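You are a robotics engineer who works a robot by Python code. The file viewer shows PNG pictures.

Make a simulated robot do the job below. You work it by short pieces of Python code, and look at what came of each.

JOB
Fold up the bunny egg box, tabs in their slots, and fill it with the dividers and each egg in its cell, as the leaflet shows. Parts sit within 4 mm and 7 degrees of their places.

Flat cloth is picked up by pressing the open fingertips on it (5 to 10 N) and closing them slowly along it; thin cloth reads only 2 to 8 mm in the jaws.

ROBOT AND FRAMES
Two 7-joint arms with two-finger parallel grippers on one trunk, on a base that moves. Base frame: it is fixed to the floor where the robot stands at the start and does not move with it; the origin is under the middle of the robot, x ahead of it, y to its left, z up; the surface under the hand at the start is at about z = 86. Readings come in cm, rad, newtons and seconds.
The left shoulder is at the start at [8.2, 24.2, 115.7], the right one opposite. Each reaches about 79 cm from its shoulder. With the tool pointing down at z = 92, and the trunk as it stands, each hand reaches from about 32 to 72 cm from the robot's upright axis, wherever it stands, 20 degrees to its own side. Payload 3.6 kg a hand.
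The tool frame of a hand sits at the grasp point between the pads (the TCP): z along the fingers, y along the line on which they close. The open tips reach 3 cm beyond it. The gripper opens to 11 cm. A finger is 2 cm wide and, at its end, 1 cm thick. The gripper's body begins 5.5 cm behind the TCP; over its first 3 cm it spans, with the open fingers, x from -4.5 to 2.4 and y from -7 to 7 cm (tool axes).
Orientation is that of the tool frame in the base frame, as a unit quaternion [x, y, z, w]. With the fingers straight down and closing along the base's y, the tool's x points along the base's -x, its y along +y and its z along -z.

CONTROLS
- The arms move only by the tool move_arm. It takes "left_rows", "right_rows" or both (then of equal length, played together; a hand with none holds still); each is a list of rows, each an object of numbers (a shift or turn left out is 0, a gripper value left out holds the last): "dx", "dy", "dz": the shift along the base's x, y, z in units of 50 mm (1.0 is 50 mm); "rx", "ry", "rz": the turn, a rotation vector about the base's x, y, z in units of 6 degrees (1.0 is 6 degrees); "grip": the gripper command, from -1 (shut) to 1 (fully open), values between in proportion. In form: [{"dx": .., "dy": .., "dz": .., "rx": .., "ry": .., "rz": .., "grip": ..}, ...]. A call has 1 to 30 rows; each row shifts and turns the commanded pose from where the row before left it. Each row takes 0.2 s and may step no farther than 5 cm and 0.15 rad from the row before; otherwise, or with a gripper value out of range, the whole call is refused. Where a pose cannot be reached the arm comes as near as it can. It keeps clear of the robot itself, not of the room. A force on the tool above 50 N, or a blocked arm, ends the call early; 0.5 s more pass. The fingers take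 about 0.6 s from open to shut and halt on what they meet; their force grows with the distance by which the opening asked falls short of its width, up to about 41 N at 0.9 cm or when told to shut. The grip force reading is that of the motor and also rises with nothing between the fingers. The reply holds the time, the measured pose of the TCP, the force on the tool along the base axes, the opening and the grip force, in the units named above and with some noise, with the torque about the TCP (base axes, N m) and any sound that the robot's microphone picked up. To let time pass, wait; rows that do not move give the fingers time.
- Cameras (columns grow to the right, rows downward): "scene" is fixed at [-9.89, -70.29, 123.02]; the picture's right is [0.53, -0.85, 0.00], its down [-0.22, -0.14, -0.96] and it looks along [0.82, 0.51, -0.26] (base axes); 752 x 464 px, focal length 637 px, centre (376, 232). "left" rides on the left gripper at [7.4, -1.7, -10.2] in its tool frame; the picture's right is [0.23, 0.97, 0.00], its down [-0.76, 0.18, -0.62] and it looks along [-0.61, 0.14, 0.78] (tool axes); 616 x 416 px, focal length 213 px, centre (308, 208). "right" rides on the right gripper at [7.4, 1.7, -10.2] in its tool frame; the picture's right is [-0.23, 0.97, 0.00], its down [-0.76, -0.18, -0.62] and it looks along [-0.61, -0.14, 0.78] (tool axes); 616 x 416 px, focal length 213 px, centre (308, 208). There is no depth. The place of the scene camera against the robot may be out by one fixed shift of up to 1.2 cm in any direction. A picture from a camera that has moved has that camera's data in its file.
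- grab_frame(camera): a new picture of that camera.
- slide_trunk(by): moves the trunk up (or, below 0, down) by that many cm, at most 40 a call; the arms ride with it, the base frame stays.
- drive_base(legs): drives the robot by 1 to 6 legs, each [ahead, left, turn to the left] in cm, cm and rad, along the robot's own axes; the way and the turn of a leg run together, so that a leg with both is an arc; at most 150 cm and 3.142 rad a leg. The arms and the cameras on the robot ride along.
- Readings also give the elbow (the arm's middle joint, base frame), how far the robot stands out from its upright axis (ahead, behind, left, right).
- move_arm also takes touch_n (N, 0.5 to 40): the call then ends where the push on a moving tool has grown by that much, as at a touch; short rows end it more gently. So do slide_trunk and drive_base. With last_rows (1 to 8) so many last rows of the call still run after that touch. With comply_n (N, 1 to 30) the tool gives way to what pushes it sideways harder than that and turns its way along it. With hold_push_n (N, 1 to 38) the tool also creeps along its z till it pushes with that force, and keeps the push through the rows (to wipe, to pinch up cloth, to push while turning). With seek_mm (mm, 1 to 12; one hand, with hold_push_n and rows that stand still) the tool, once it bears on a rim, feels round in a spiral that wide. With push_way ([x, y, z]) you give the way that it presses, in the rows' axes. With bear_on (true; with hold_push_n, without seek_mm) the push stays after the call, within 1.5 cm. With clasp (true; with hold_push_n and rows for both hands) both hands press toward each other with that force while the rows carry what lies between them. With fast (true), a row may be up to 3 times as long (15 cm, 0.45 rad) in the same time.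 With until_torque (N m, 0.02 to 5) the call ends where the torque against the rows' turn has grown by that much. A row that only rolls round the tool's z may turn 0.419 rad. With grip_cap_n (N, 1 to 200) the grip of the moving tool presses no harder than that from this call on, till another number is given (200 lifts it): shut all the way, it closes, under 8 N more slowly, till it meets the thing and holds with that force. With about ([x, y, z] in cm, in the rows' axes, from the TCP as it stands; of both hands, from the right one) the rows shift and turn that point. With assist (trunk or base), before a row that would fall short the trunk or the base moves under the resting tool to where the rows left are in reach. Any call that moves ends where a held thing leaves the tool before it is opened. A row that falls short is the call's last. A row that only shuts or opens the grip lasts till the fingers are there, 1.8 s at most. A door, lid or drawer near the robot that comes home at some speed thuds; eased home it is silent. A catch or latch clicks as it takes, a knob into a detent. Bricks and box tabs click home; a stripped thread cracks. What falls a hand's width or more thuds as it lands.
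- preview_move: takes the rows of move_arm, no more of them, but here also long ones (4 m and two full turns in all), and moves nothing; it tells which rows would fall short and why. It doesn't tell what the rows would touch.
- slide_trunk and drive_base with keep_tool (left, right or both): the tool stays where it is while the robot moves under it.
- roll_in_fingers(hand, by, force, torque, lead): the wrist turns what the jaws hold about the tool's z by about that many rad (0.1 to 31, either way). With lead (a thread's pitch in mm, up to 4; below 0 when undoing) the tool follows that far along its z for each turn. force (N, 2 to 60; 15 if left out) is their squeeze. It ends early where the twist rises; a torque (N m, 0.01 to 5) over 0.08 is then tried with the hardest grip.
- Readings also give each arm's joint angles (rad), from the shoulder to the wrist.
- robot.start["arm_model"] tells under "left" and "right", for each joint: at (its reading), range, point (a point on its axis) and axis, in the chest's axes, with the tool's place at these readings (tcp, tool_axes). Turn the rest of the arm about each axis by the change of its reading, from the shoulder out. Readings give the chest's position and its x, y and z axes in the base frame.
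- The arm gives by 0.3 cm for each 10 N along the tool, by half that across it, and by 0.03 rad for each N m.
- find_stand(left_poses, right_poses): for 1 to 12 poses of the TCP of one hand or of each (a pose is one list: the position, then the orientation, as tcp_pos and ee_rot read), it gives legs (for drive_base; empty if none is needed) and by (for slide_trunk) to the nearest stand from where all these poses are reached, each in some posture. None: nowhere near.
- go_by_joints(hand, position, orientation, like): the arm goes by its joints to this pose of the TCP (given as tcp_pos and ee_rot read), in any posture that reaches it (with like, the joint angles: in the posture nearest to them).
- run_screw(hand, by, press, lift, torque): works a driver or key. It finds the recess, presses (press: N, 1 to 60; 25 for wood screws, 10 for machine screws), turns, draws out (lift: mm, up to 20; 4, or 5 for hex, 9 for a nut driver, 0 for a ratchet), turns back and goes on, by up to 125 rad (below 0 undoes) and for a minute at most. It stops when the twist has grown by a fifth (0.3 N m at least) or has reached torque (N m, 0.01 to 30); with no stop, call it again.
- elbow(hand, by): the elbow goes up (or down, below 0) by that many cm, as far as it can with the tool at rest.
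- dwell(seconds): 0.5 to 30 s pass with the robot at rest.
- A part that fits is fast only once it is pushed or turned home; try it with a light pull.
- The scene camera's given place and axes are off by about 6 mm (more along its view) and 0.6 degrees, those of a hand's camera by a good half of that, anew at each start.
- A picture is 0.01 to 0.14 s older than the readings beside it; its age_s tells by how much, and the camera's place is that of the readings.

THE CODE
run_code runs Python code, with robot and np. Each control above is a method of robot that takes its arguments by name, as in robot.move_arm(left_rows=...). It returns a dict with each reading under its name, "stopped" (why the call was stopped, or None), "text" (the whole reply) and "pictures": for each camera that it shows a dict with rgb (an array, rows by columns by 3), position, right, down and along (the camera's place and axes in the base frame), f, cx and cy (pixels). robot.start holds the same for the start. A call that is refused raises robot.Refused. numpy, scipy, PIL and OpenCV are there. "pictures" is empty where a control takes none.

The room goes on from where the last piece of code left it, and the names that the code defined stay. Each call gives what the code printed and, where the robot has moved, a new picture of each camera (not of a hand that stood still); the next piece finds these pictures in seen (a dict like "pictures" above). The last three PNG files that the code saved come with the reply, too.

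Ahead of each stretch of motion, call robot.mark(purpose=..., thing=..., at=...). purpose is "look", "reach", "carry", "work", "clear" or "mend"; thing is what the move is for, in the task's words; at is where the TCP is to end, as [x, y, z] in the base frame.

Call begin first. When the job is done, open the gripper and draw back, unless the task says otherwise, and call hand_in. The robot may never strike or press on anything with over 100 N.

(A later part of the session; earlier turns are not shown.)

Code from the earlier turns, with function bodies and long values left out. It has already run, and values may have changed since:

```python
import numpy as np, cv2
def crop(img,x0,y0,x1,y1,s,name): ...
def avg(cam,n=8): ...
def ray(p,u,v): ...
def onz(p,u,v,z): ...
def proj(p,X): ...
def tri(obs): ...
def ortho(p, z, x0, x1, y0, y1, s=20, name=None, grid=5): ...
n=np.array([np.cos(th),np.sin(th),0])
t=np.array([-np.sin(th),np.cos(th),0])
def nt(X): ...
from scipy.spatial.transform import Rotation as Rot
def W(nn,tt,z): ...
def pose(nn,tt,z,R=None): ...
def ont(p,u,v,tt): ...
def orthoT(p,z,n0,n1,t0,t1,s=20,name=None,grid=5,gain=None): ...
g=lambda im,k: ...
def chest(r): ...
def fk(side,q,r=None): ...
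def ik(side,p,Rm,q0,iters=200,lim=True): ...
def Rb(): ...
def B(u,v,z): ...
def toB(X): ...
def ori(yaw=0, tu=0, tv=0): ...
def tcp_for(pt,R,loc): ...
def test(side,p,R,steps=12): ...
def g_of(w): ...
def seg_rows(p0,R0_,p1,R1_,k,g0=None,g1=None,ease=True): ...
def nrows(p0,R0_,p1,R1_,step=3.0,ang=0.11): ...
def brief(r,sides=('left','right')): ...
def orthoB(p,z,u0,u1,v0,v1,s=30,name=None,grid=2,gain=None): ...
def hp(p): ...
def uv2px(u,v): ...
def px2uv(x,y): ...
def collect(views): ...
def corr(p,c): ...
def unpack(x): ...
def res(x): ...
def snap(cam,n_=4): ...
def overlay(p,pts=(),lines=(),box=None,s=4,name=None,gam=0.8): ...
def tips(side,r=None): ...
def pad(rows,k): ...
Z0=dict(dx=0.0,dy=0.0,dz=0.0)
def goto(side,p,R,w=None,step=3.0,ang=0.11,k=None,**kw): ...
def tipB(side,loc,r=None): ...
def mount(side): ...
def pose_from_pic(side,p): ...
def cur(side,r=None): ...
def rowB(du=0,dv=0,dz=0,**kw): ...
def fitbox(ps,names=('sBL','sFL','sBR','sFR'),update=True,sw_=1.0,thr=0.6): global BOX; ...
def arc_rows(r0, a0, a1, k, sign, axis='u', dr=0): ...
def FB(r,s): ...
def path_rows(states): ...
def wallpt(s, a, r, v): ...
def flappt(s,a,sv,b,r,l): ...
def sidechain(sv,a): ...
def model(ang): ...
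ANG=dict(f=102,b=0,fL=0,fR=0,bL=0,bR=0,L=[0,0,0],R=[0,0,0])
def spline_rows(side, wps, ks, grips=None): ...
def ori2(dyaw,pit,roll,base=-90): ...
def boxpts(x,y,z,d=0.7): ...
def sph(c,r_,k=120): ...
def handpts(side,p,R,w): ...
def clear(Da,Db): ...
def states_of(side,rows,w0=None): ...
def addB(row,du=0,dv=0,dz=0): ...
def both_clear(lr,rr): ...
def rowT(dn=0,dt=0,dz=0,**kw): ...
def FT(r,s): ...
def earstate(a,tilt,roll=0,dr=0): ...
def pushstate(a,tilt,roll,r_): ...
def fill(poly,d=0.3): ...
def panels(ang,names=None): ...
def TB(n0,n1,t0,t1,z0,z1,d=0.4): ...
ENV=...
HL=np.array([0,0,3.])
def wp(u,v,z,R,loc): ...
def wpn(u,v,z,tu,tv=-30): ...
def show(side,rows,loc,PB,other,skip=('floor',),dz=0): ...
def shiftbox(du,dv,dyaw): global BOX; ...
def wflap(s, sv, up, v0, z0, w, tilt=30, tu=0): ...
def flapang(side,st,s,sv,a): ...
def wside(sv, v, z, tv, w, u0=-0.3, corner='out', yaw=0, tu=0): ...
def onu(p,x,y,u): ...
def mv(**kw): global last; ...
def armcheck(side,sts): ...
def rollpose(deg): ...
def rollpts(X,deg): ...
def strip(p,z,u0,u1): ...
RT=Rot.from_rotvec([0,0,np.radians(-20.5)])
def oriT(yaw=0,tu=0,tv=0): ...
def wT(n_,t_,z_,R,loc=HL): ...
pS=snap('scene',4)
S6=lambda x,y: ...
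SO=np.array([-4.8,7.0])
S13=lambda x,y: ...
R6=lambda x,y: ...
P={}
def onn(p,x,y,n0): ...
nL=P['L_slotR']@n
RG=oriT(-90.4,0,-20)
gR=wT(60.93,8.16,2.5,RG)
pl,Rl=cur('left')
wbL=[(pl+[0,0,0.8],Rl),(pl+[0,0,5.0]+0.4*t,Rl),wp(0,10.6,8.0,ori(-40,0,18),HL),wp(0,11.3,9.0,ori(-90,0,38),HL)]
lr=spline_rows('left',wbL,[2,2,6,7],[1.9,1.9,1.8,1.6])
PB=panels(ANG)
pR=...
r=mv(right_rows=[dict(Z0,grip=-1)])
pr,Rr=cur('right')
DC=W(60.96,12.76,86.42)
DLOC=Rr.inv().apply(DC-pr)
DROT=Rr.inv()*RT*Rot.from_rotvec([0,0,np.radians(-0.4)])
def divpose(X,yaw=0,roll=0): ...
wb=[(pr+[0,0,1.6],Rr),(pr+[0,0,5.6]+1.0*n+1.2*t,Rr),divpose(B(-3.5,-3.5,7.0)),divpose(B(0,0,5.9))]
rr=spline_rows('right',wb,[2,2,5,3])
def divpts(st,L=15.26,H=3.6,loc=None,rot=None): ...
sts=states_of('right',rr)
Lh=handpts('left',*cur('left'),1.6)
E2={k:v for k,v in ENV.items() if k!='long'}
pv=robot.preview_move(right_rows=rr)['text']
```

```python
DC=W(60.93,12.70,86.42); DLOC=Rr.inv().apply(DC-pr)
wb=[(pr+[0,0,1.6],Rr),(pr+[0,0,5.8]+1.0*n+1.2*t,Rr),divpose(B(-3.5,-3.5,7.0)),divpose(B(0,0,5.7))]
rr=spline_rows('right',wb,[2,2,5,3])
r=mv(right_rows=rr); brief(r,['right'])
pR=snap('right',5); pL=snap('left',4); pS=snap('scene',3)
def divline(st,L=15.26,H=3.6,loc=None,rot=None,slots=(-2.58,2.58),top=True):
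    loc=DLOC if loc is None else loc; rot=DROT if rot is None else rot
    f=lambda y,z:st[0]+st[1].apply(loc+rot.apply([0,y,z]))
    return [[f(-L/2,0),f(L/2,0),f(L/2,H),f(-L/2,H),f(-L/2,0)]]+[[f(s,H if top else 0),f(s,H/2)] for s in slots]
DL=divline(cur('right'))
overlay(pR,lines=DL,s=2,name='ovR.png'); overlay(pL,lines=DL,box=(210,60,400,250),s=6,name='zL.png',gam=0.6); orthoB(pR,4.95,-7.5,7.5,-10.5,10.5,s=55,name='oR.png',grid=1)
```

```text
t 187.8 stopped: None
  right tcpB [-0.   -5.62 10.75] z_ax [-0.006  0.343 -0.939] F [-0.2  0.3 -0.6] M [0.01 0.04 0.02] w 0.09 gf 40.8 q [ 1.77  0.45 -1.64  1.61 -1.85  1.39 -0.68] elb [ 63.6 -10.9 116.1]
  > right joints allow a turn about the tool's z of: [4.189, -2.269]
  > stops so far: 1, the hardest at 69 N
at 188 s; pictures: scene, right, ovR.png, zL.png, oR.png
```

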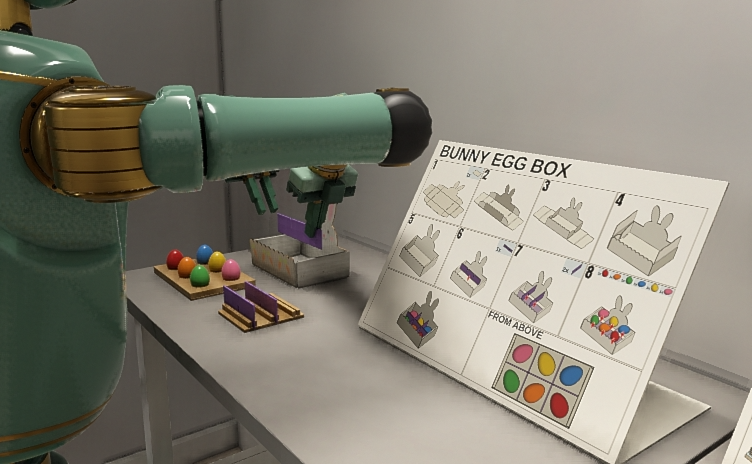

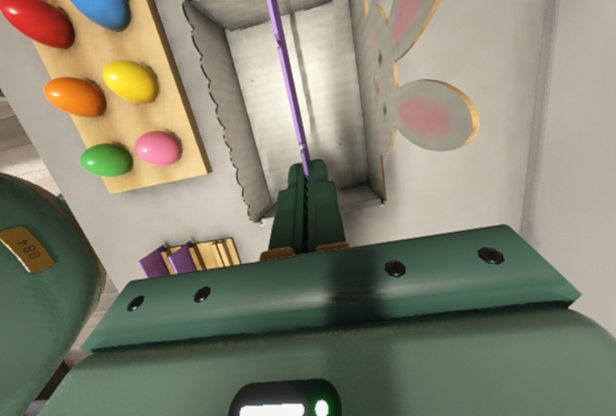

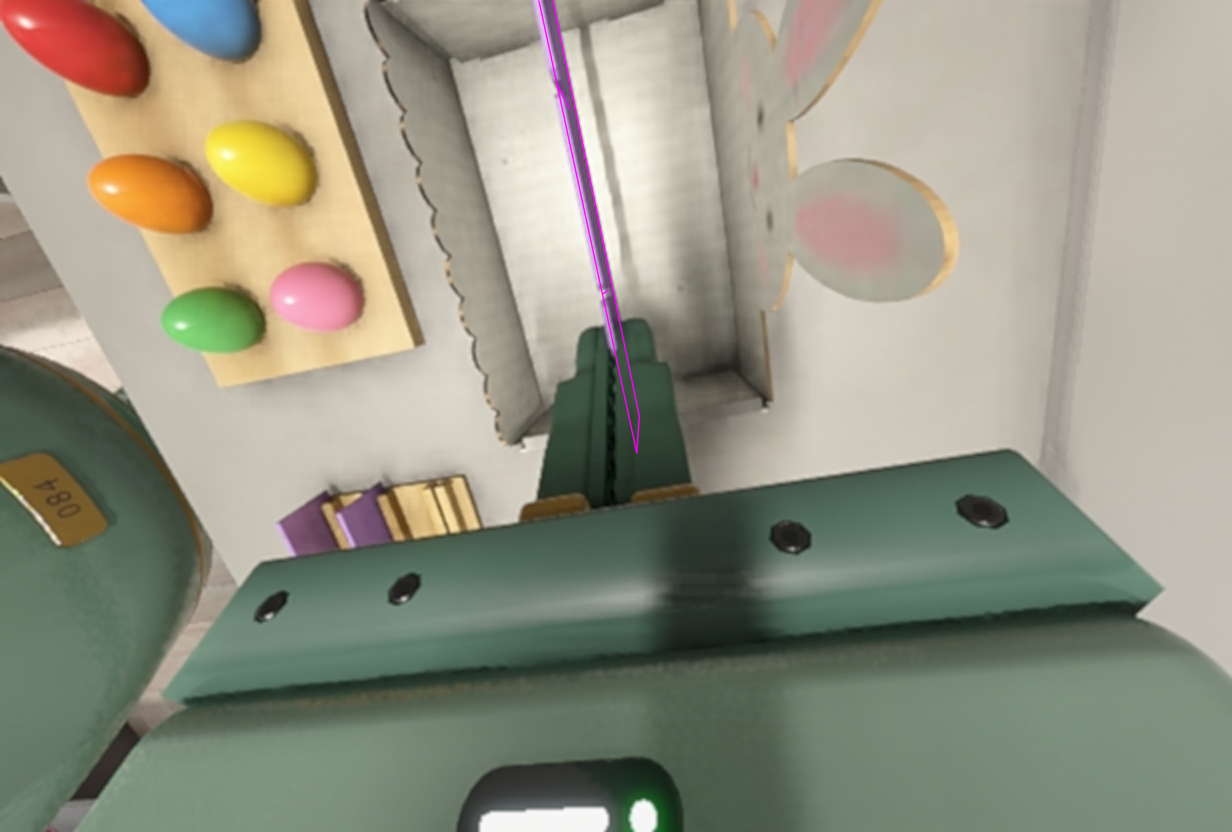

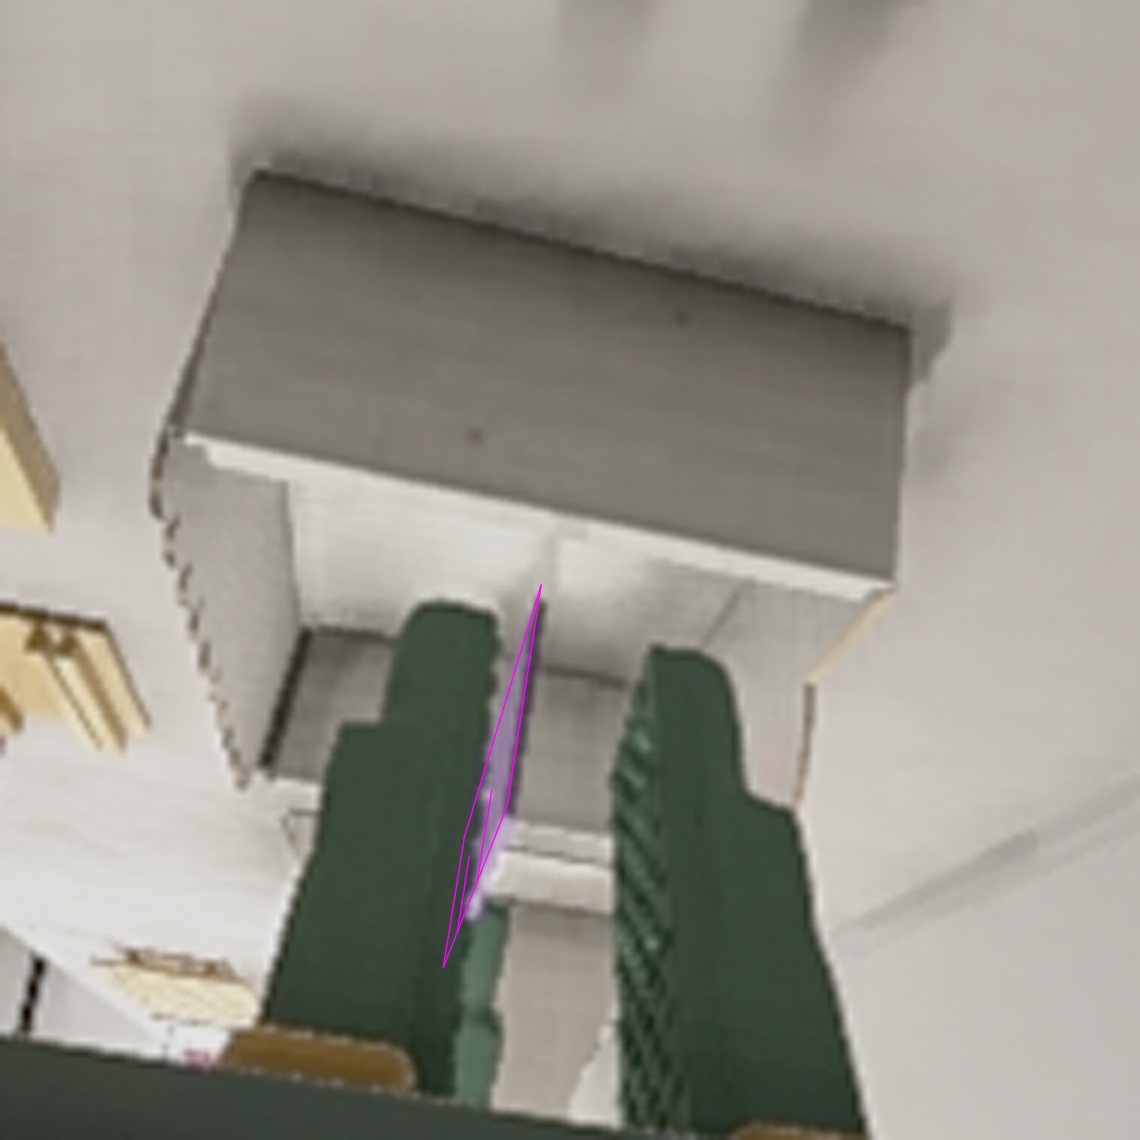

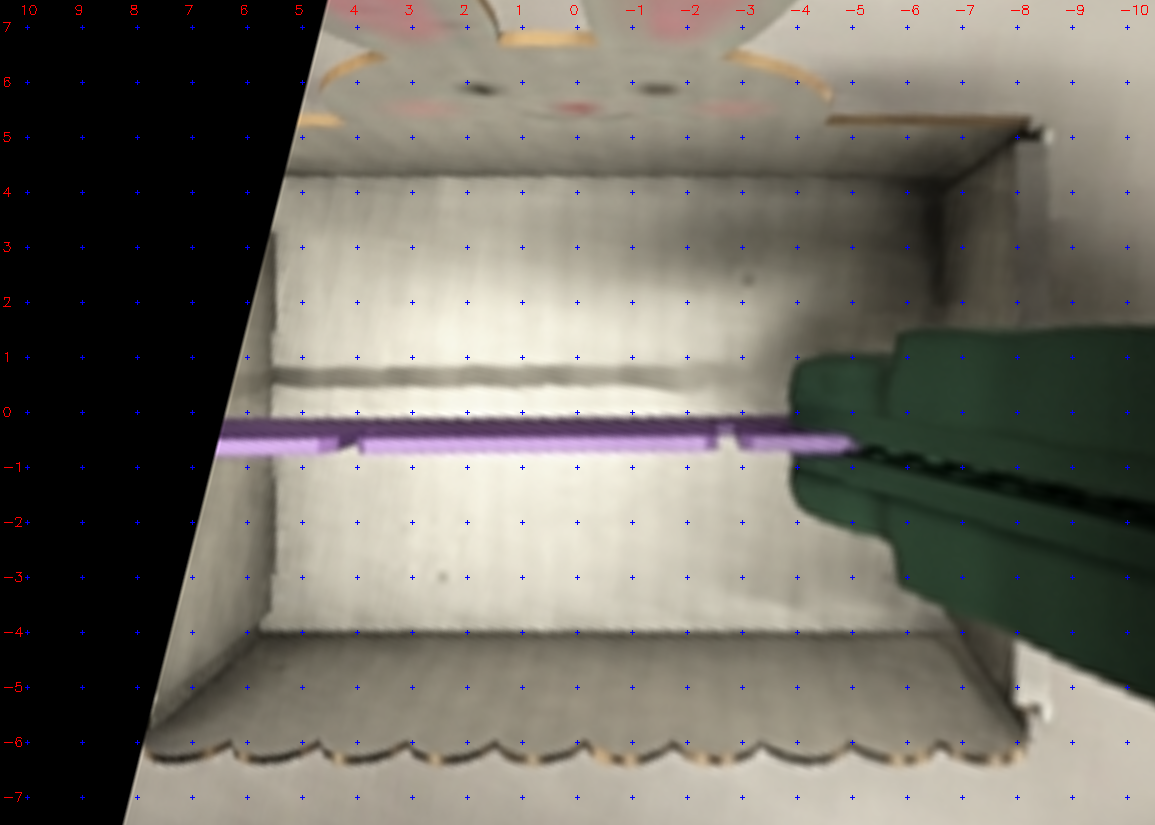

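```python
shiftbox(-0.26,-0.13,0)
wb=[divpose(B(0,0.18,5.35),-0.4,3.0),divpose(B(0,0.05,4.85),-0.4,3.5),divpose(B(0,-0.1,4.5),-0.4,3.0),divpose(B(0,-0.08,3.4),-0.4,0.5),divpose(B(0,-0.02,1.0),-0.4,0),divpose(B(0,0,0.05),-0.4,0)]
rr=spline_rows('right',wb,[2,1,1,2,4,3])
print([clear(handpts('right',*st),PB) for st in states_of('right',rr)][-3:])
robot.mark(purpose='carry',thing='long divider',at=wb[-1][0].tolist())
r=mv(right_rows=rr,touch_n=3.5); brief(r,['right']); print(tipB('right',DLOC))
pR=snap('right',5); pL=snap('left',4); DL=divline(cur('right'))
overlay(pR,lines=DL,s=2,name='ovR.png'); overlay(pL,lines=DL,box=(210,60,400,250),s=6,name='zL.png',gam=0.6); orthoB(pR,0.2,-7.5,7.5,-10.5,10.5,s=55,name='oR.png',grid=1)
```

```text
[(1.3, 'fingers', 'inR'), (1.2, 'fingers', 'inR'), (1.1, 'fingers', 'inR')]
t 191.1 stopped: None
  right tcpB [-0.03 -5.53  5.04] z_ax [ 0.     0.341 -0.94 ] F [ 0.1 -0.4  2.1] M [0.2  0.01 0.01] w 0.09 gf 41.3 q [ 1.66  0.45 -1.68  1.6  -1.91  1.29 -0.63] elb [ 63.3 -10.7 113.2]
  > right joints allow a turn about the tool's z of: [4.189, -2.269]
  > stops so far: 1, the hardest at 69 N
[-0.    0.1   0.03]
at 191 s; pictures: scene, right, ovR.png, zL.png, oR.png
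```

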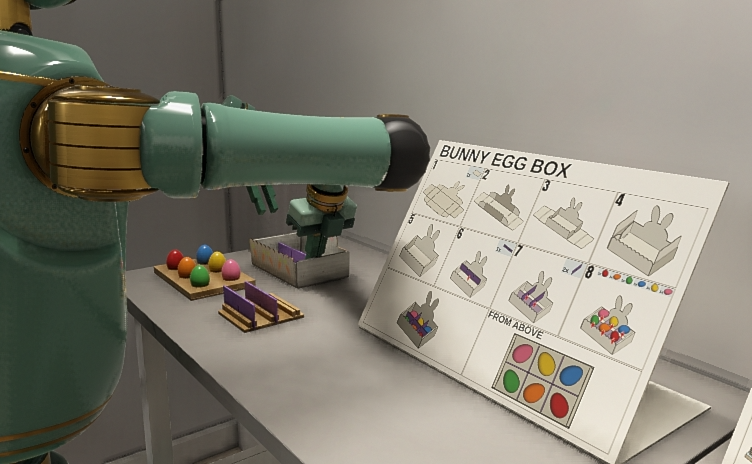

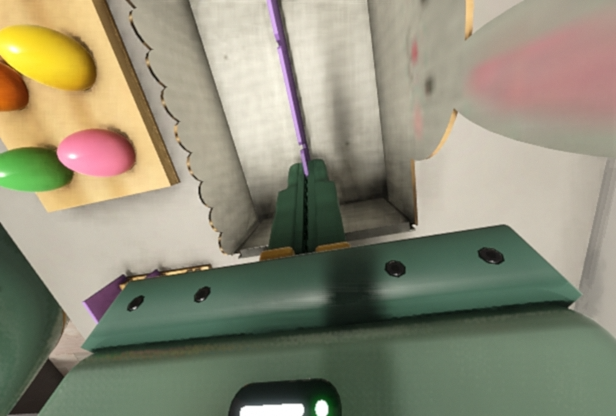

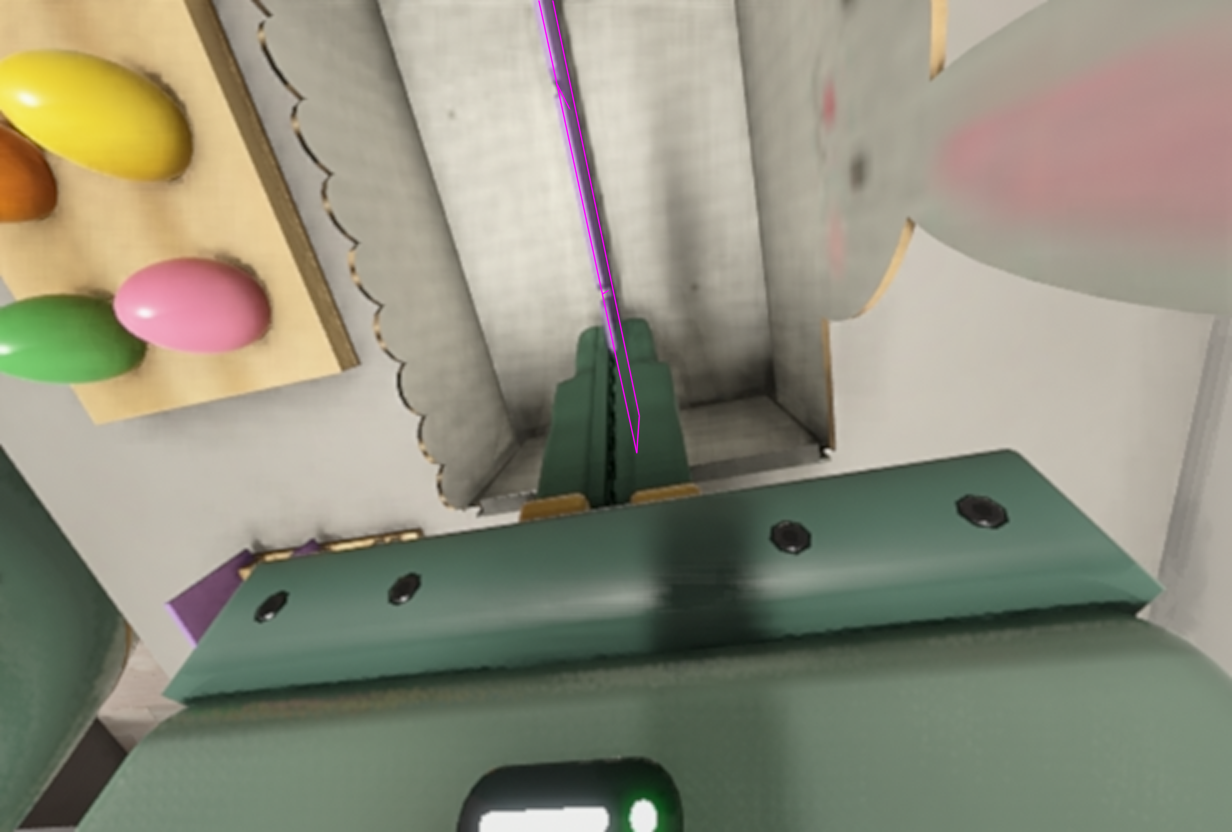

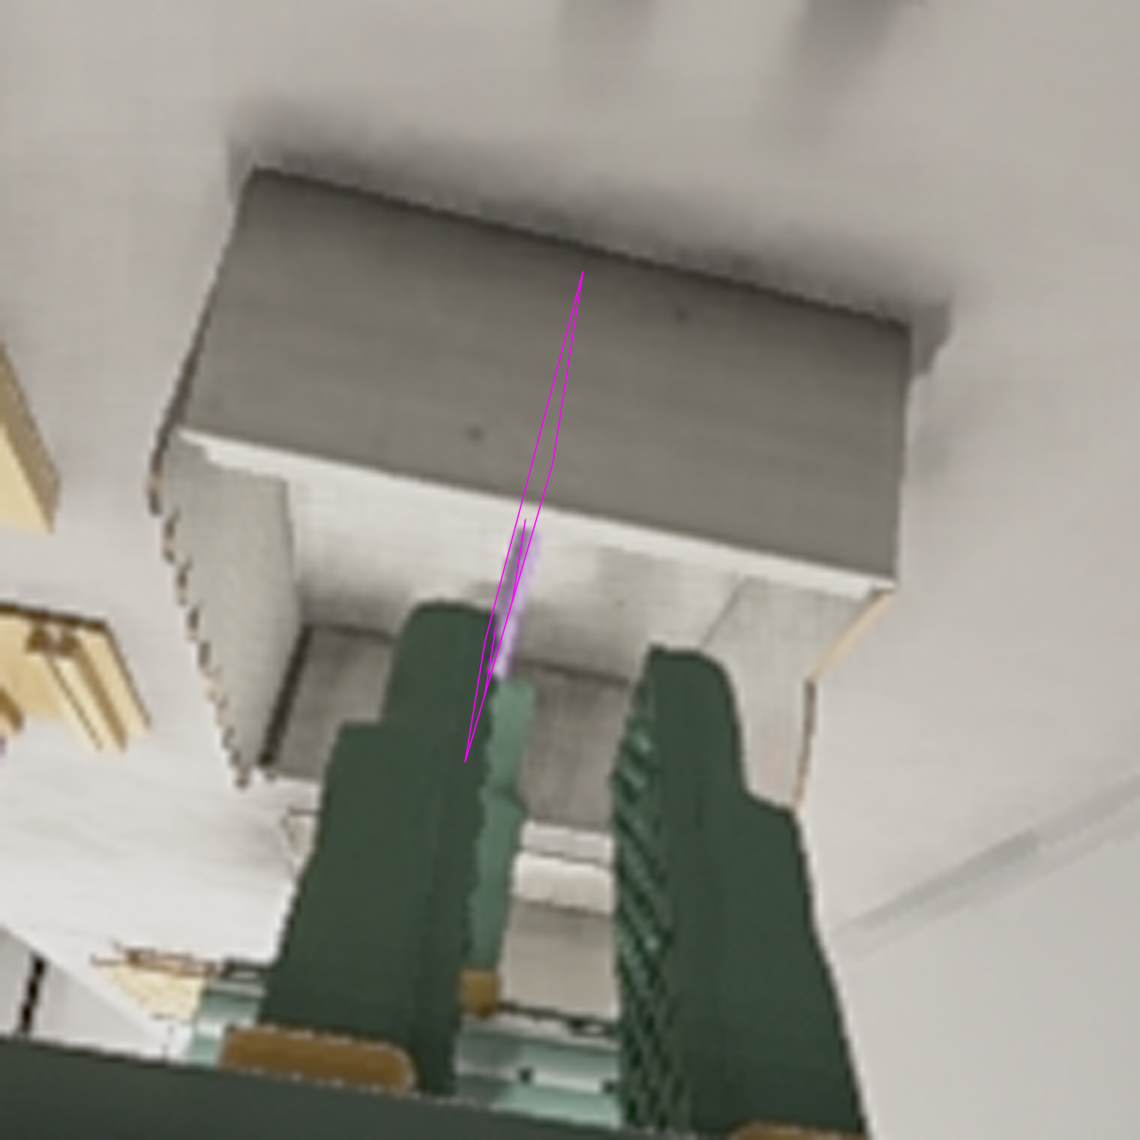

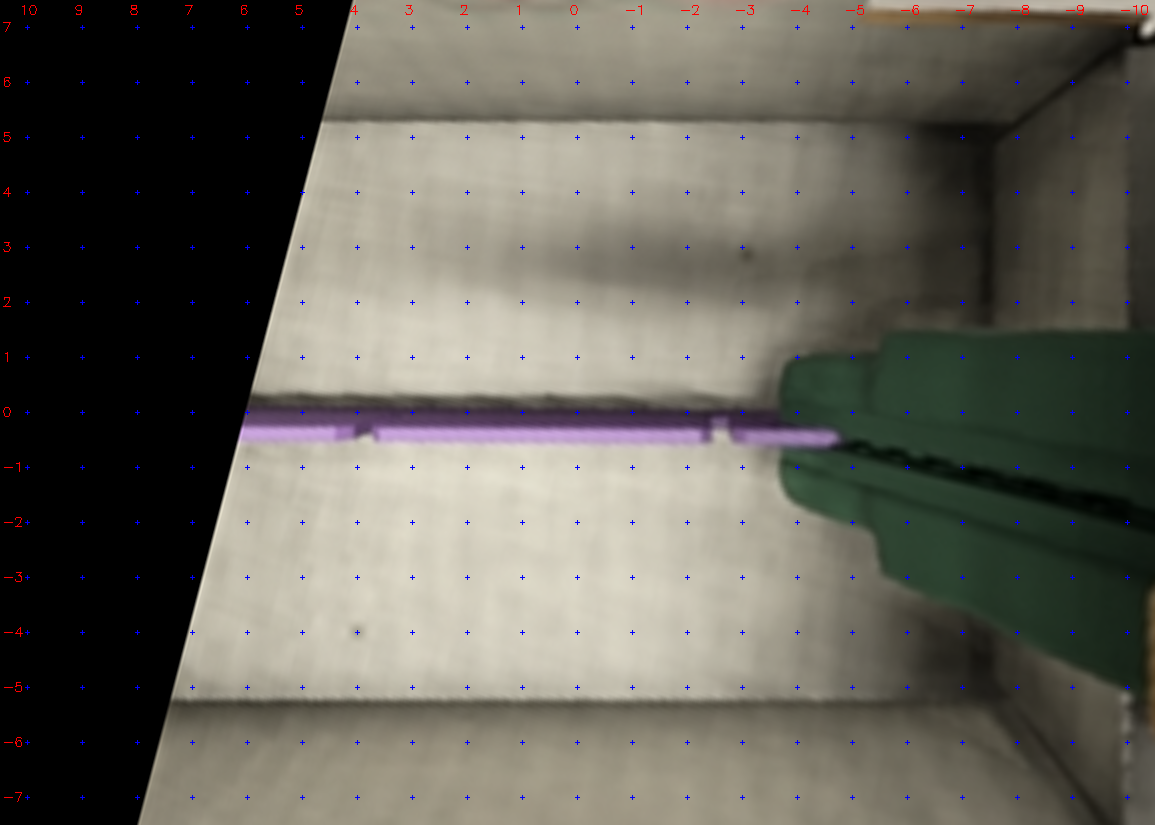

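```python
RC=ori(-90,0,40)
wbL=[wp(0.08,6.6,6.6,RC,HL),wp(0.08,4.25,3.5,RC,HL),wp(0.08,4.1,2.95,RC,HL)]
lr=spline_rows('left',wbL,[3,3,2],[1.4,1.2,0.55])
print([clear(handpts('left',*st),PB) for st in states_of('left',lr)],both_clear(lr,[]))
pv=robot.preview_move(left_rows=lr)['text']; print(pv)
if pv.startswith('every'):
    robot.mark(purpose='reach',thing='long divider (steady it)',at=wbL[-1][0].tolist())
    r=mv(left_rows=lr); brief(r); print(tipB('left',HL))
    pR=snap('right',4); pL=snap('left',4)
    overlay(pR,box=(170,0,450,200),s=4,name='zR.png'); overlay(pL,box=(180,60,440,260),s=5,name='zL.png',gam=0.6)
```

```text
[(3.5, 'fingers', 'outL'), (2.0, 'fingers', 'outL'), (1.4, 'fingers', 'inL'), (1.3, 'fingers', 'inL'), (1.2, 'fingers', 'inL'), (1.0, 'fingers', 'inL'), (0.9, 'fingers', 'inL'), (0.8, 'fingers', 'inL')] [11.3, 9.9, 8.6, 8.1, 7.8, 7.2, 7.1, 7.0]
every row is in reach
t 193.3 stopped: None
  left tcpB [0.23 5.87 5.14] z_ax [-0.003 -0.641 -0.767] F [-0.1  0.4 -0.1] M [ 0.03 -0.01  0.  ] w 0.52 gf 0.1 q [ 0.92  0.18 -0.38  1.4   1.95 -2.26 -0.28] elb [47.  50.8 94.7]
  right tcpB [-0.03 -5.56  5.03] z_ax [ 0.001  0.342 -0.94 ] F [0.3 0.3 1.4] M [ 0.09 -0.05 -0.06] w 0.09 gf 40.7 q [ 1.67  0.45 -1.68  1.6  -1.92  1.29 -0.63] elb [ 63.6 -10.6 113. ]
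  > left joints allow a turn about the tool's z of: [2.967, -3.491]
  > stops so far: 1, the hardest at 69 N
[0.23 3.95 2.83]
at 193 s; pictures: scene, left, zR.png, zL.png
```

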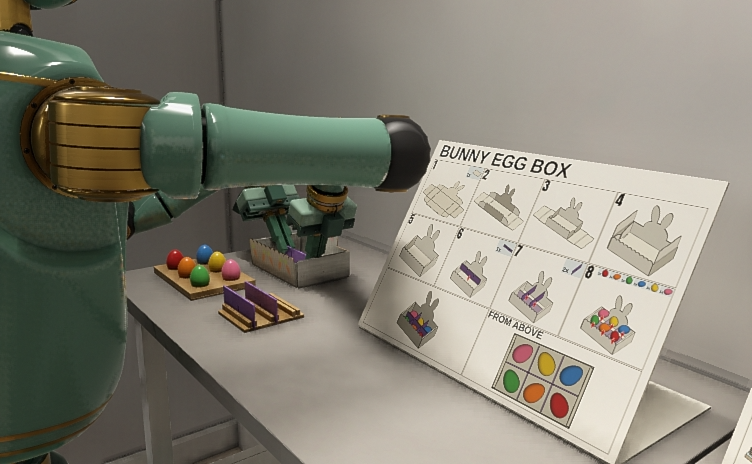

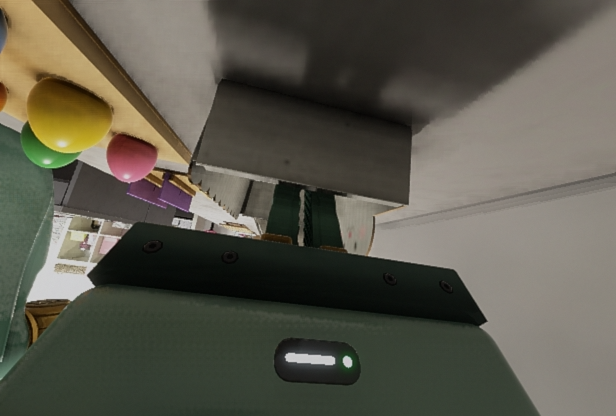

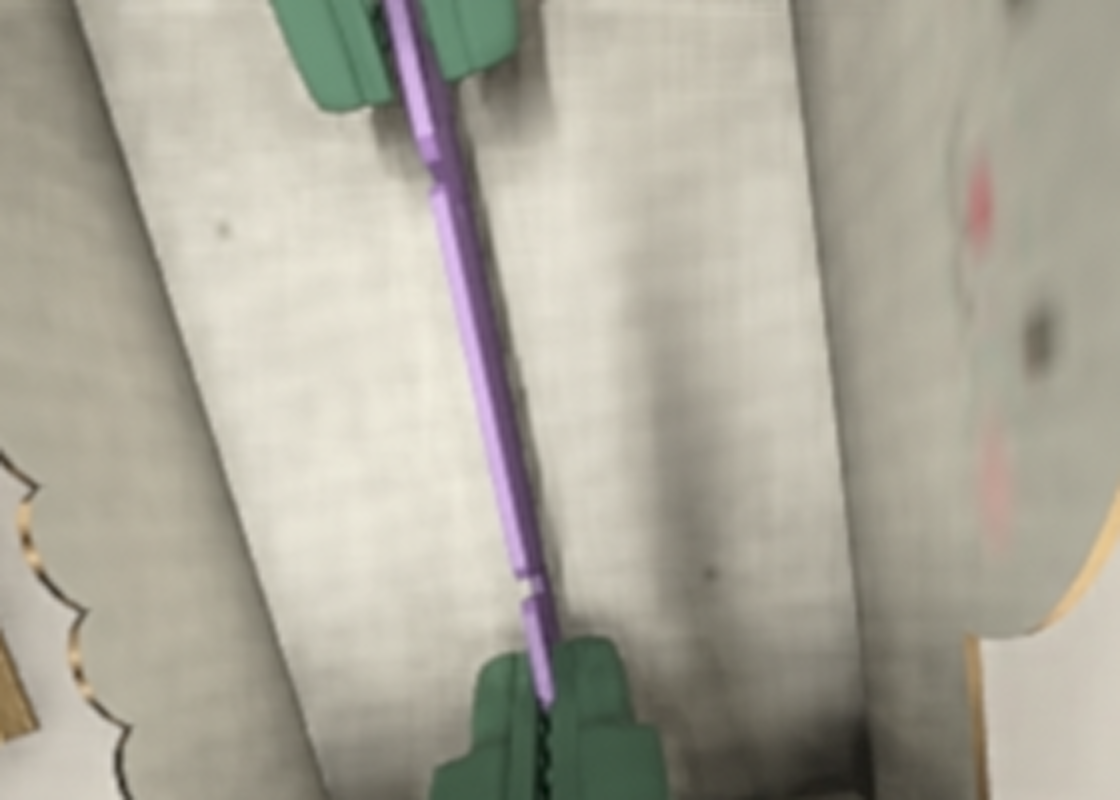

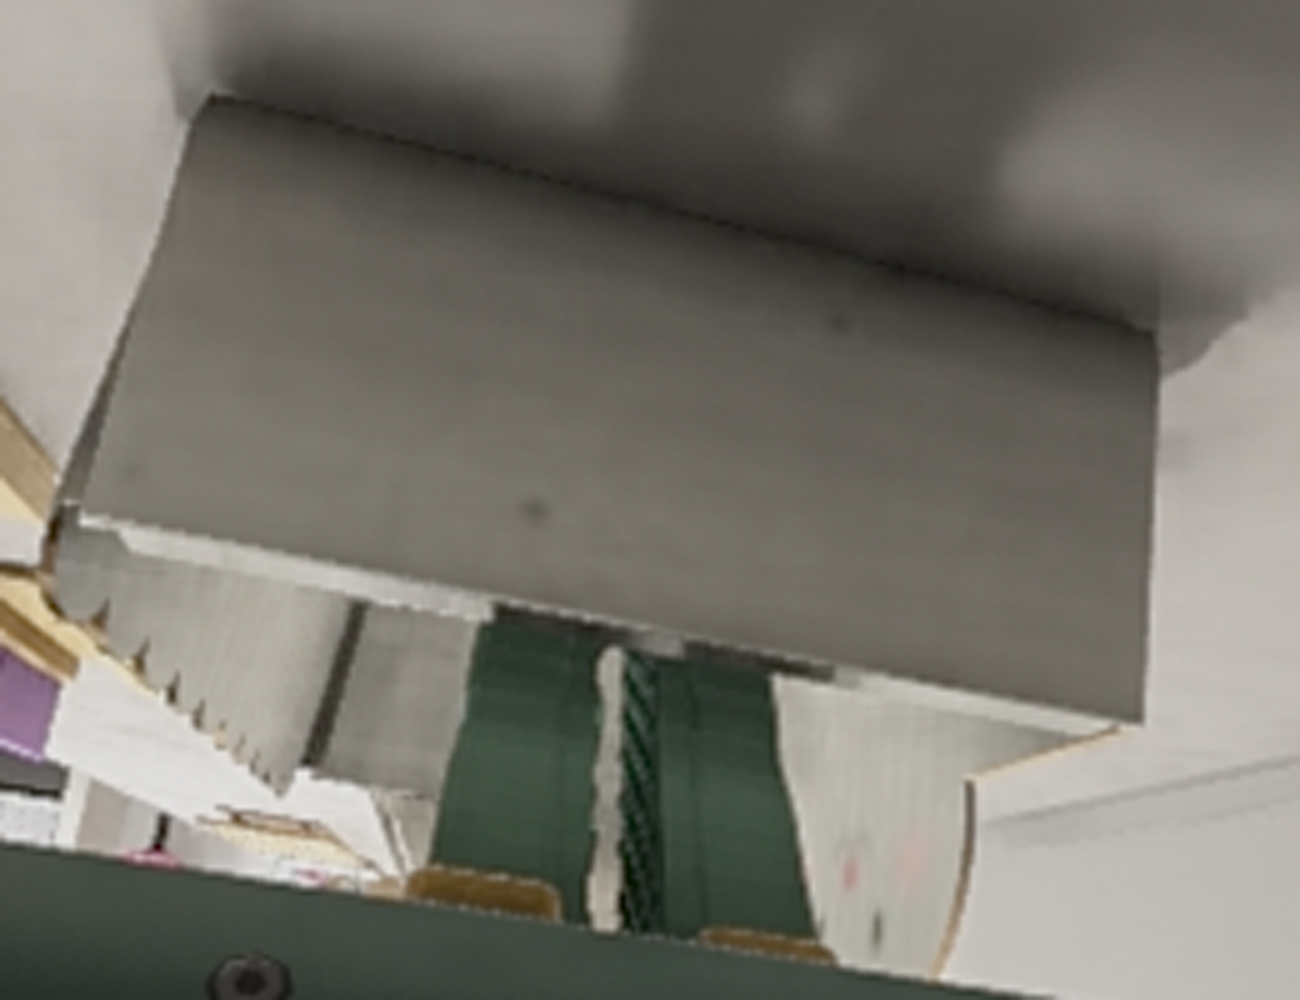

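```python
pr,Rr=cur('right'); RS=oriT(-90.6,0,0)
wb=[(pr+[0,0,0.5],Rr),(pr+[0,0,5.2]-0.4*t,Rr),wT(66.5,19.5,8.2,oriT(-90.3,0,-11)),wT(57.7,14.9,6.6,RS),wT(57.37,14.75,4.6,RS),wT(57.37,14.75,2.55,RS)]
rr=spline_rows('right',wb,[2,2,3,4,2,2],[1.5,1.5,1.5,1.5,1.5,1.5])
sts=states_of('right',rr)
print([clear(handpts('right',*st),PB)[0] for st in sts],both_clear([],rr)); print(armcheck('right',sts)[-1])
pv=robot.preview_move(right_rows=rr)['text']; print(pv)
q=test('right',*wT(53.8,14.75,2.5,RS))
if pv.startswith('every'):
    robot.mark(purpose='reach',thing='first short divider',at=wb[-1][0].tolist())
    r=mv(right_rows=rr); brief(r,['right']); print(nt(cur('right')[0]+cur('right')[1].apply(HL)))
    pR=snap('right',5); overlay(pR,s=2,name='ovR.png'); pS=snap('scene',4); overlay(pS,box=(200,190,400,340),s=6,name='zS.png')
```

```text
[1.2, 1.3, 2.0, 3.0, 2.3, 2.4, 2.9, 3.2, 4.9, 7.1, 9.4, 9.4, 9.0, 8.2, 7.4] [6.8, 6.8, 7.2, 8.3, 9.5, 10.8, 12.5, 12.4, 12.5, 12.9, 13.6, 13.2, 12.9, 12.5, 12.1]
(17.5, 0.0, array([ 1.84,  0.51, -1.85,  2.23, -2.12,  1.59, -0.15]))
every row is in reach
right [ 1.82  0.48 -1.84  2.33 -2.17  1.62 -0.02] err 0.000 elbow [ 63.4 -11.8 117. ] every row is in reach
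t 196.8 stopped: None
  right tcpB [-15.86 -13.42   5.54] z_ax [-0.001  0.003 -1.   ] F [-0.2 -0.2 -0.7] M [-0.03  0.02 -0.01] w 1.47 gf 0.1 q [ 1.83  0.52 -1.85  2.23 -2.13  1.59 -0.15] elb [ 63.1 -12.8 117.4]
  > right joints allow a turn about the tool's z of: [3.665, -2.967]
  > stops so far: 1, the hardest at 69 N
[57.5 14.8 88.5]
at 197 s; pictures: scene, right, ovR.png, zS.png
```

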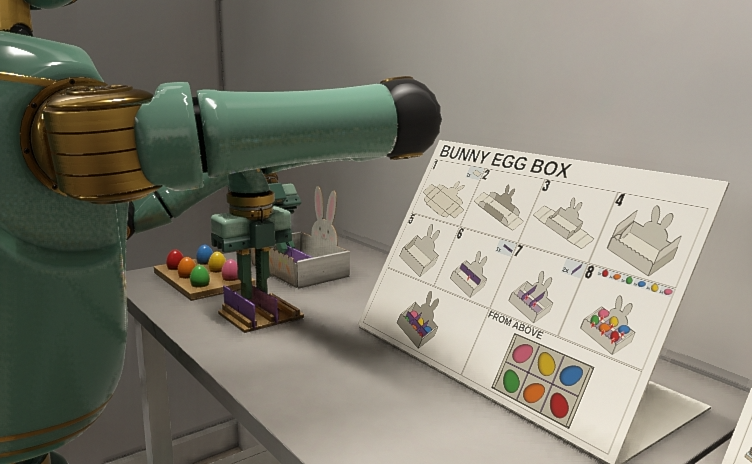

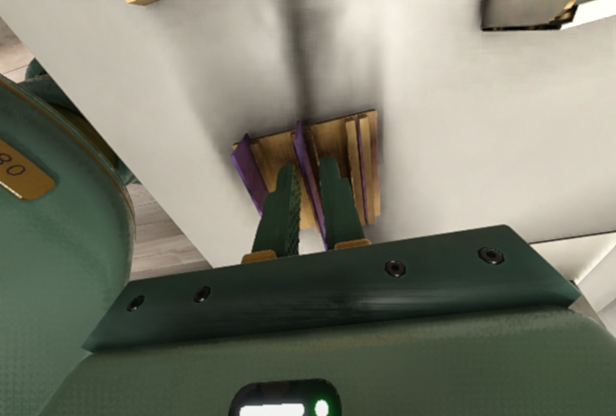

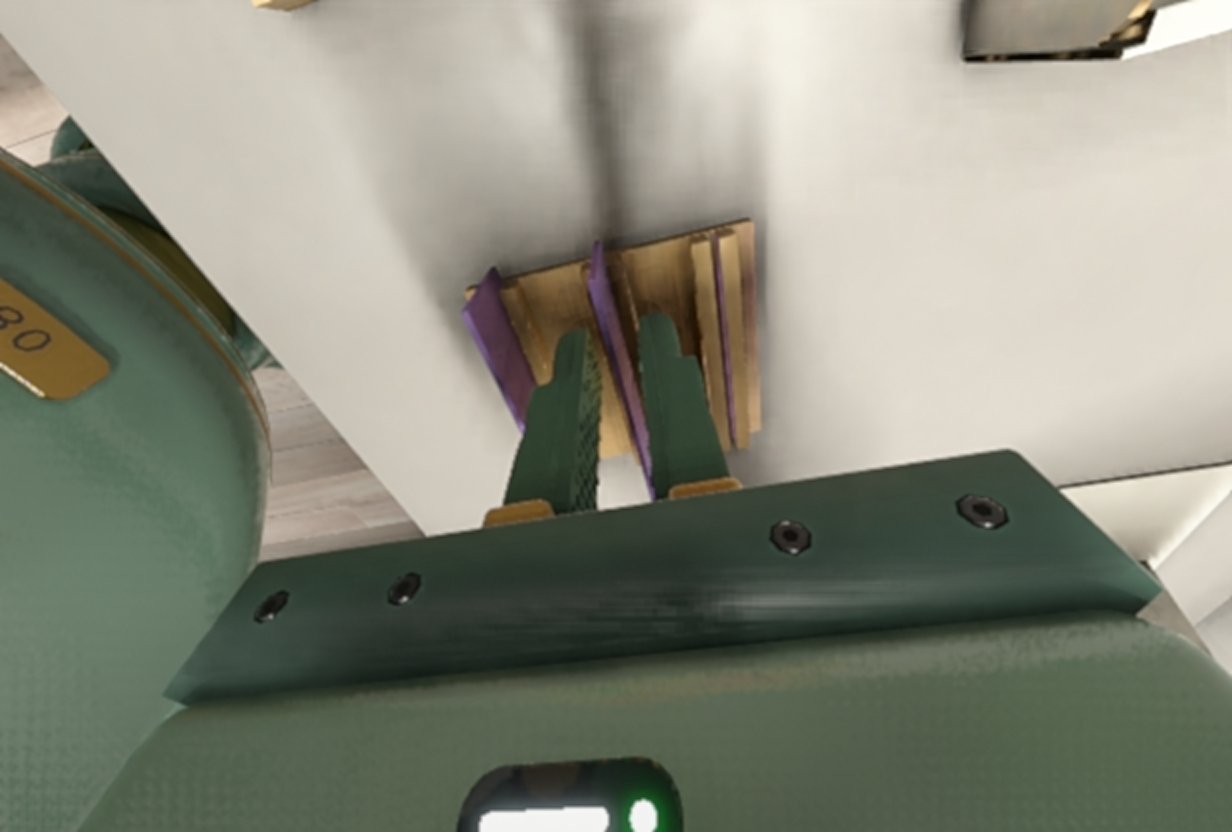

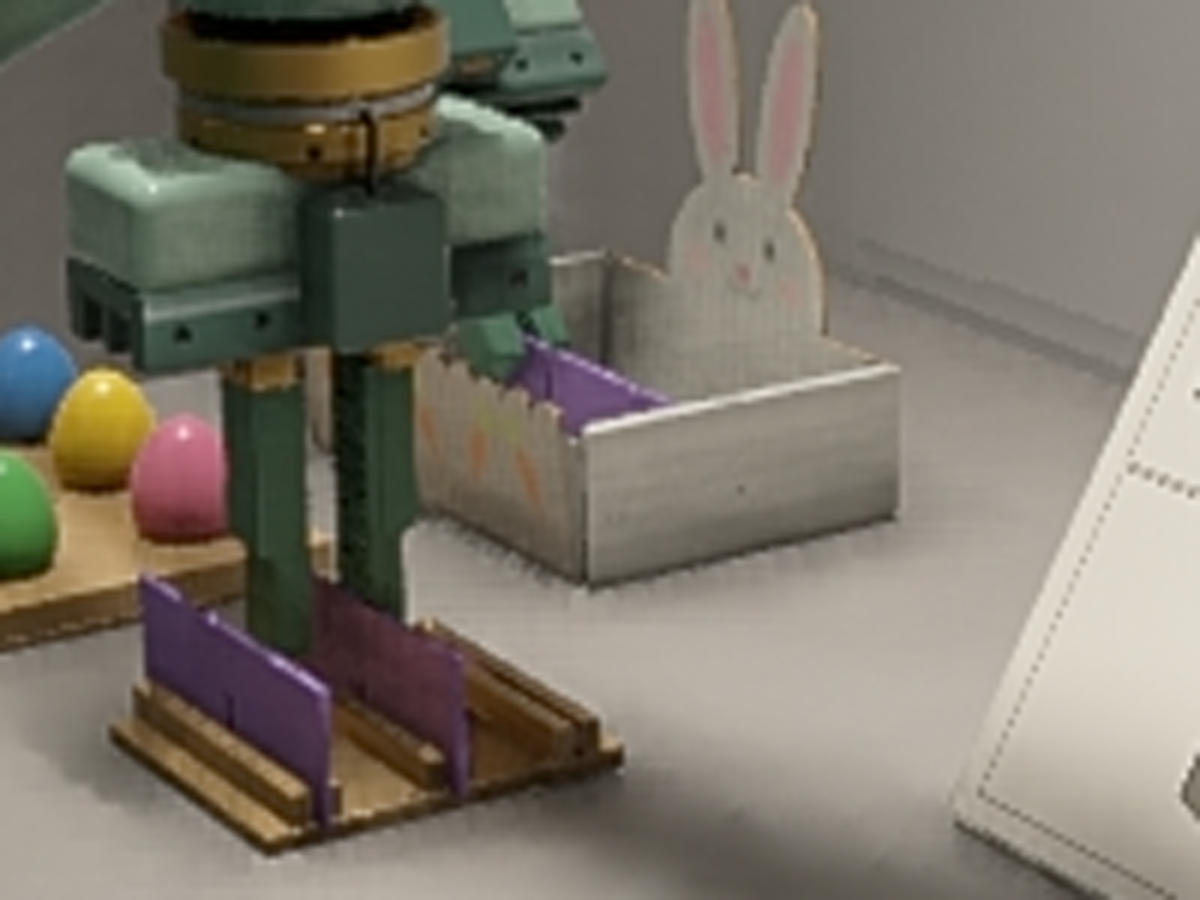

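```python
pr,Rr=cur('right')
for k,(x,y,z) in {'topL':(591,282,4.02),'botL':(598,241,0.42),'top far':(650,492,4.02),'NtopL':(463,313,4.02),'NbotL':(494,267,0.42)}.items():
    X=onz(pR,x/2,y/2,86+z); print(k,np.round([X@n,X@t],2),np.round(Rr.inv().apply(X-pr),2))
overlay(pR,box=(220,100,360,260),s=7,name='zR.png',gam=0.6)
robot.mark(purpose='carry',thing='first short divider',at=B(-2,-2.6,5.3).tolist())
r=mv(right_rows=[dict(Z0,grip=-1)]); brief(r,['right'])
```

```text
topL [57.4  17.86] [ 3.11 -0.12  1.53]
botL [57.48 17.83] [ 3.07 -0.04  5.13]
top far [57.34  9.45] [-5.31 -0.07  1.51]
NtopL [53.77 17.87] [ 3.07 -3.75  1.53]
NbotL [53.82 17.86] [ 3.05 -3.69  5.13]
t 197.3 stopped: None
  right tcpB [-15.86 -13.39   5.44] z_ax [-0.001  0.003 -1.   ] F [-0.1  0.7 -0.6] M [-0.02  0.    0.05] w 0.1 gf 41.0 q [ 1.83  0.51 -1.85  2.23 -2.13  1.6  -0.15] elb [ 63.1 -12.6 117.3]
  > right joints allow a turn about the tool's z of: [3.665, -2.967]
  > stops so far: 1, the hardest at 69 N
at 197 s; pictures: scene, right, zR.png
```

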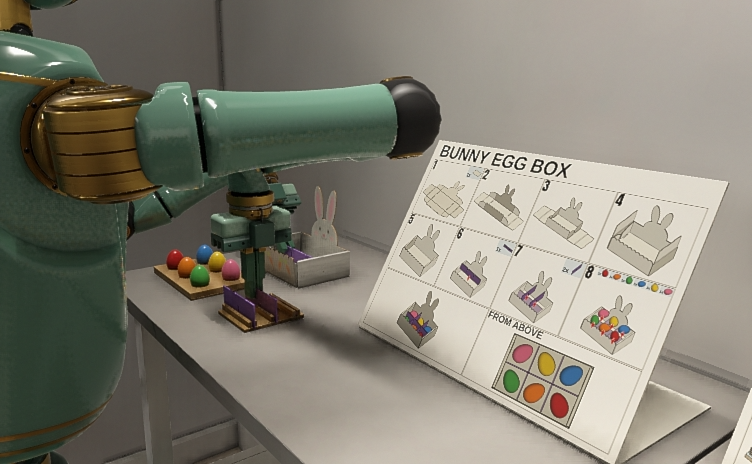

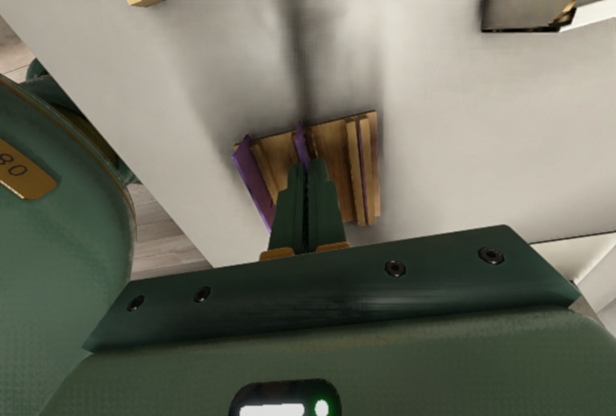

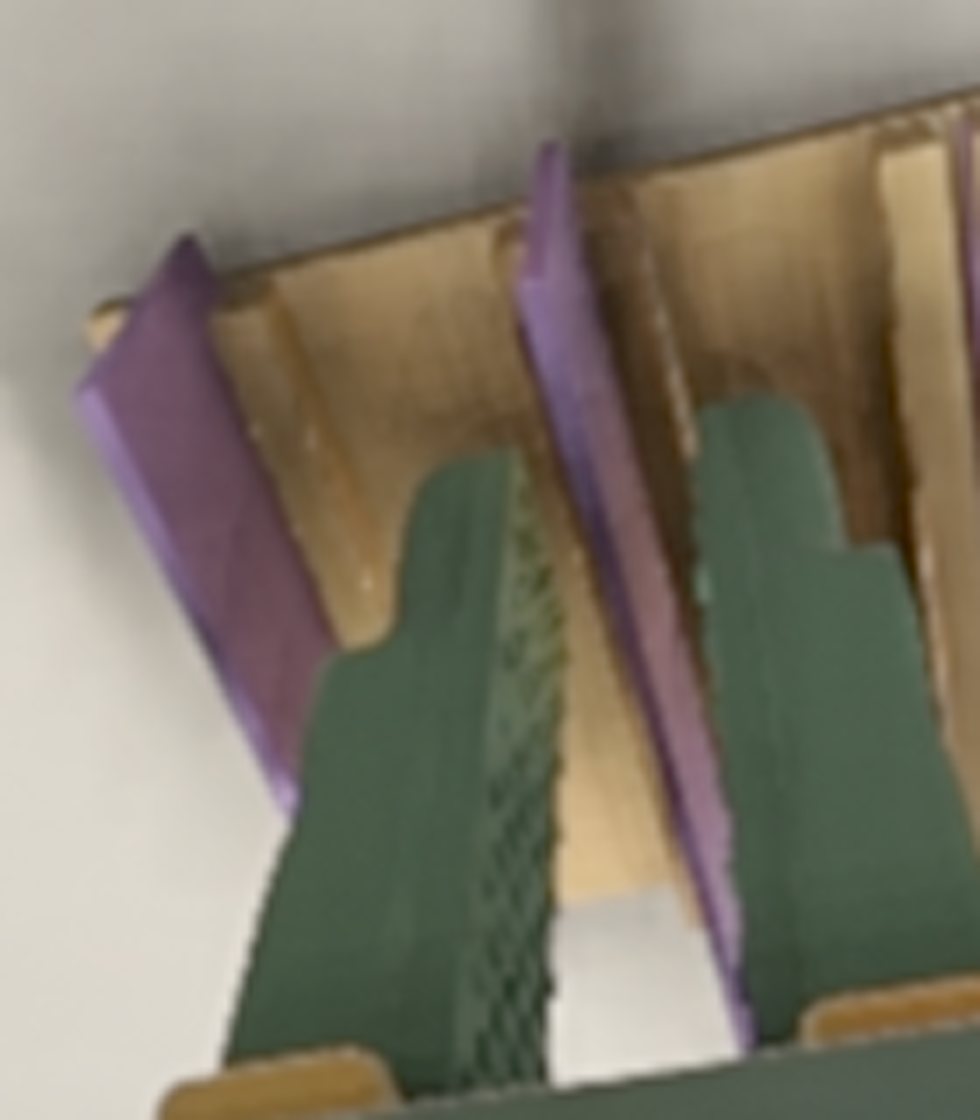

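```python
SLOC=np.array([-1.98,0,5.1]); SROT=Rot.from_matrix(np.array([[0,1,0],[1,0,0],[0,0,-1.]]))
def shortpose(u,v,z,yaw=0,tu=0):
    R=ori(yaw,tu,0); return (B(u,v,z)-R.apply(SLOC),R)
pr,Rr=cur('right')
wb=[(pr+[0,0,1.6],Rr),(pr+[0,0,5.6]+0.8*n+0.5*t,Rot.from_rotvec([0,0,0.12])*Rr),shortpose(-2.2,-4.2,6.9,-8),shortpose(-0.2,-2.55,6.0),shortpose(0,-2.55,4.4)]
rr=spline_rows('right',wb,[2,2,10,2,2]); sts=states_of('right',rr); Lh=handpts('left',*cur('left'),0.5)
for st in sts:
    H=handpts('right',*st); D={'div':divpts(st,10.1,3.6,SLOC,SROT)}; print(np.round(toB(st[0]),1),clear(H,PB),clear(D,PB),clear(D,{k:ENV[k] for k in('eggs','tray')})[0],clear({**H,**D},Lh))
pv=robot.preview_move(right_rows=rr)['text']; print(pv)
```

```text
[-15.9 -13.4   6.2] (7.9, 'body', 'front') (10.4, 'div', 'front') 6.5 (12.3, 'cam', 'body')
[-15.9 -13.4   7. ] (8.5, 'body', 'front') (10.4, 'div', 'front') 6.6 (12.6, 'cam', 'body')
[-15.5 -13.1   9. ] (9.7, 'fingers', 'front') (10.1, 'div', 'front') 6.8 (13.3, 'cam', 'body')
[-15.1 -12.9  11. ] (9.7, 'fingers', 'front') (9.9, 'div', 'front') 7.6 (14.2, 'cam', 'body')
[-14.  -12.   11.1] (8.5, 'fingers', 'front') (9.1, 'div', 'front') 7.0 (13.6, 'cam', 'body')
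[-12.9 -11.1  11.2] (7.4, 'fingers', 'front') (7.9, 'div', 'front') 6.4 (13.1, 'body', 'body')
[-11.8 -10.2  11.3] (6.2, 'fingers', 'front') (6.6, 'div', 'front') 5.7 (11.6, 'body', 'body')
[-10.7  -9.3  11.4] (5.0, 'fingers', 'front') (5.0, 'div', 'front') 5.1 (10.3, 'body', 'body')
[-9.6 -8.4 11.5] (4.0, 'fingers', 'front') (3.5, 'div', 'front') 4.7 (9.1, 'body', 'body')
[-8.5 -7.5 11.6] (3.3, 'fingers', 'front') (2.0, 'div', 'front') 4.6 (8.1, 'body', 'body')
[-7.4 -6.6 11.7] (3.2, 'fingers', 'front') (1.1, 'div', 'front') 4.6 (7.3, 'body', 'body')
[-6.3 -5.7 11.8] (3.2, 'fingers', 'front') (1.2, 'div', 'front') 4.8 (6.6, 'body', 'body')
[-5.3 -4.8 11.9] (3.3, 'fingers', 'front') (1.4, 'div', 'front') 5.3 (5.9, 'body', 'body')
[-4.2 -3.9 12. ] (3.5, 'fingers', 'front') (1.3, 'div', 'front') 5.9 (5.4, 'body', 'body')
[-3.2 -3.2 11.5] (3.3, 'fingers', 'front') (1.1, 'div', 'front') 6.4 (4.7, 'body', 'body')
[-2.2 -2.6 11.1] (3.5, 'fingers', 'front') (0.6, 'div', 'front') 6.8 (4.0, 'body', 'body')
[-2.1 -2.6 10.3] (3.1, 'fingers', 'front') (0.5, 'div', 'front') 6.3 (3.5, 'body', 'body')
[-2.  -2.6  9.5] (2.8, 'fingers', 'front') (0.5, 'div', 'front') 6.0 (3.0, 'body', 'body')
every row is in reach
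at 197 s; pictures: scene
```

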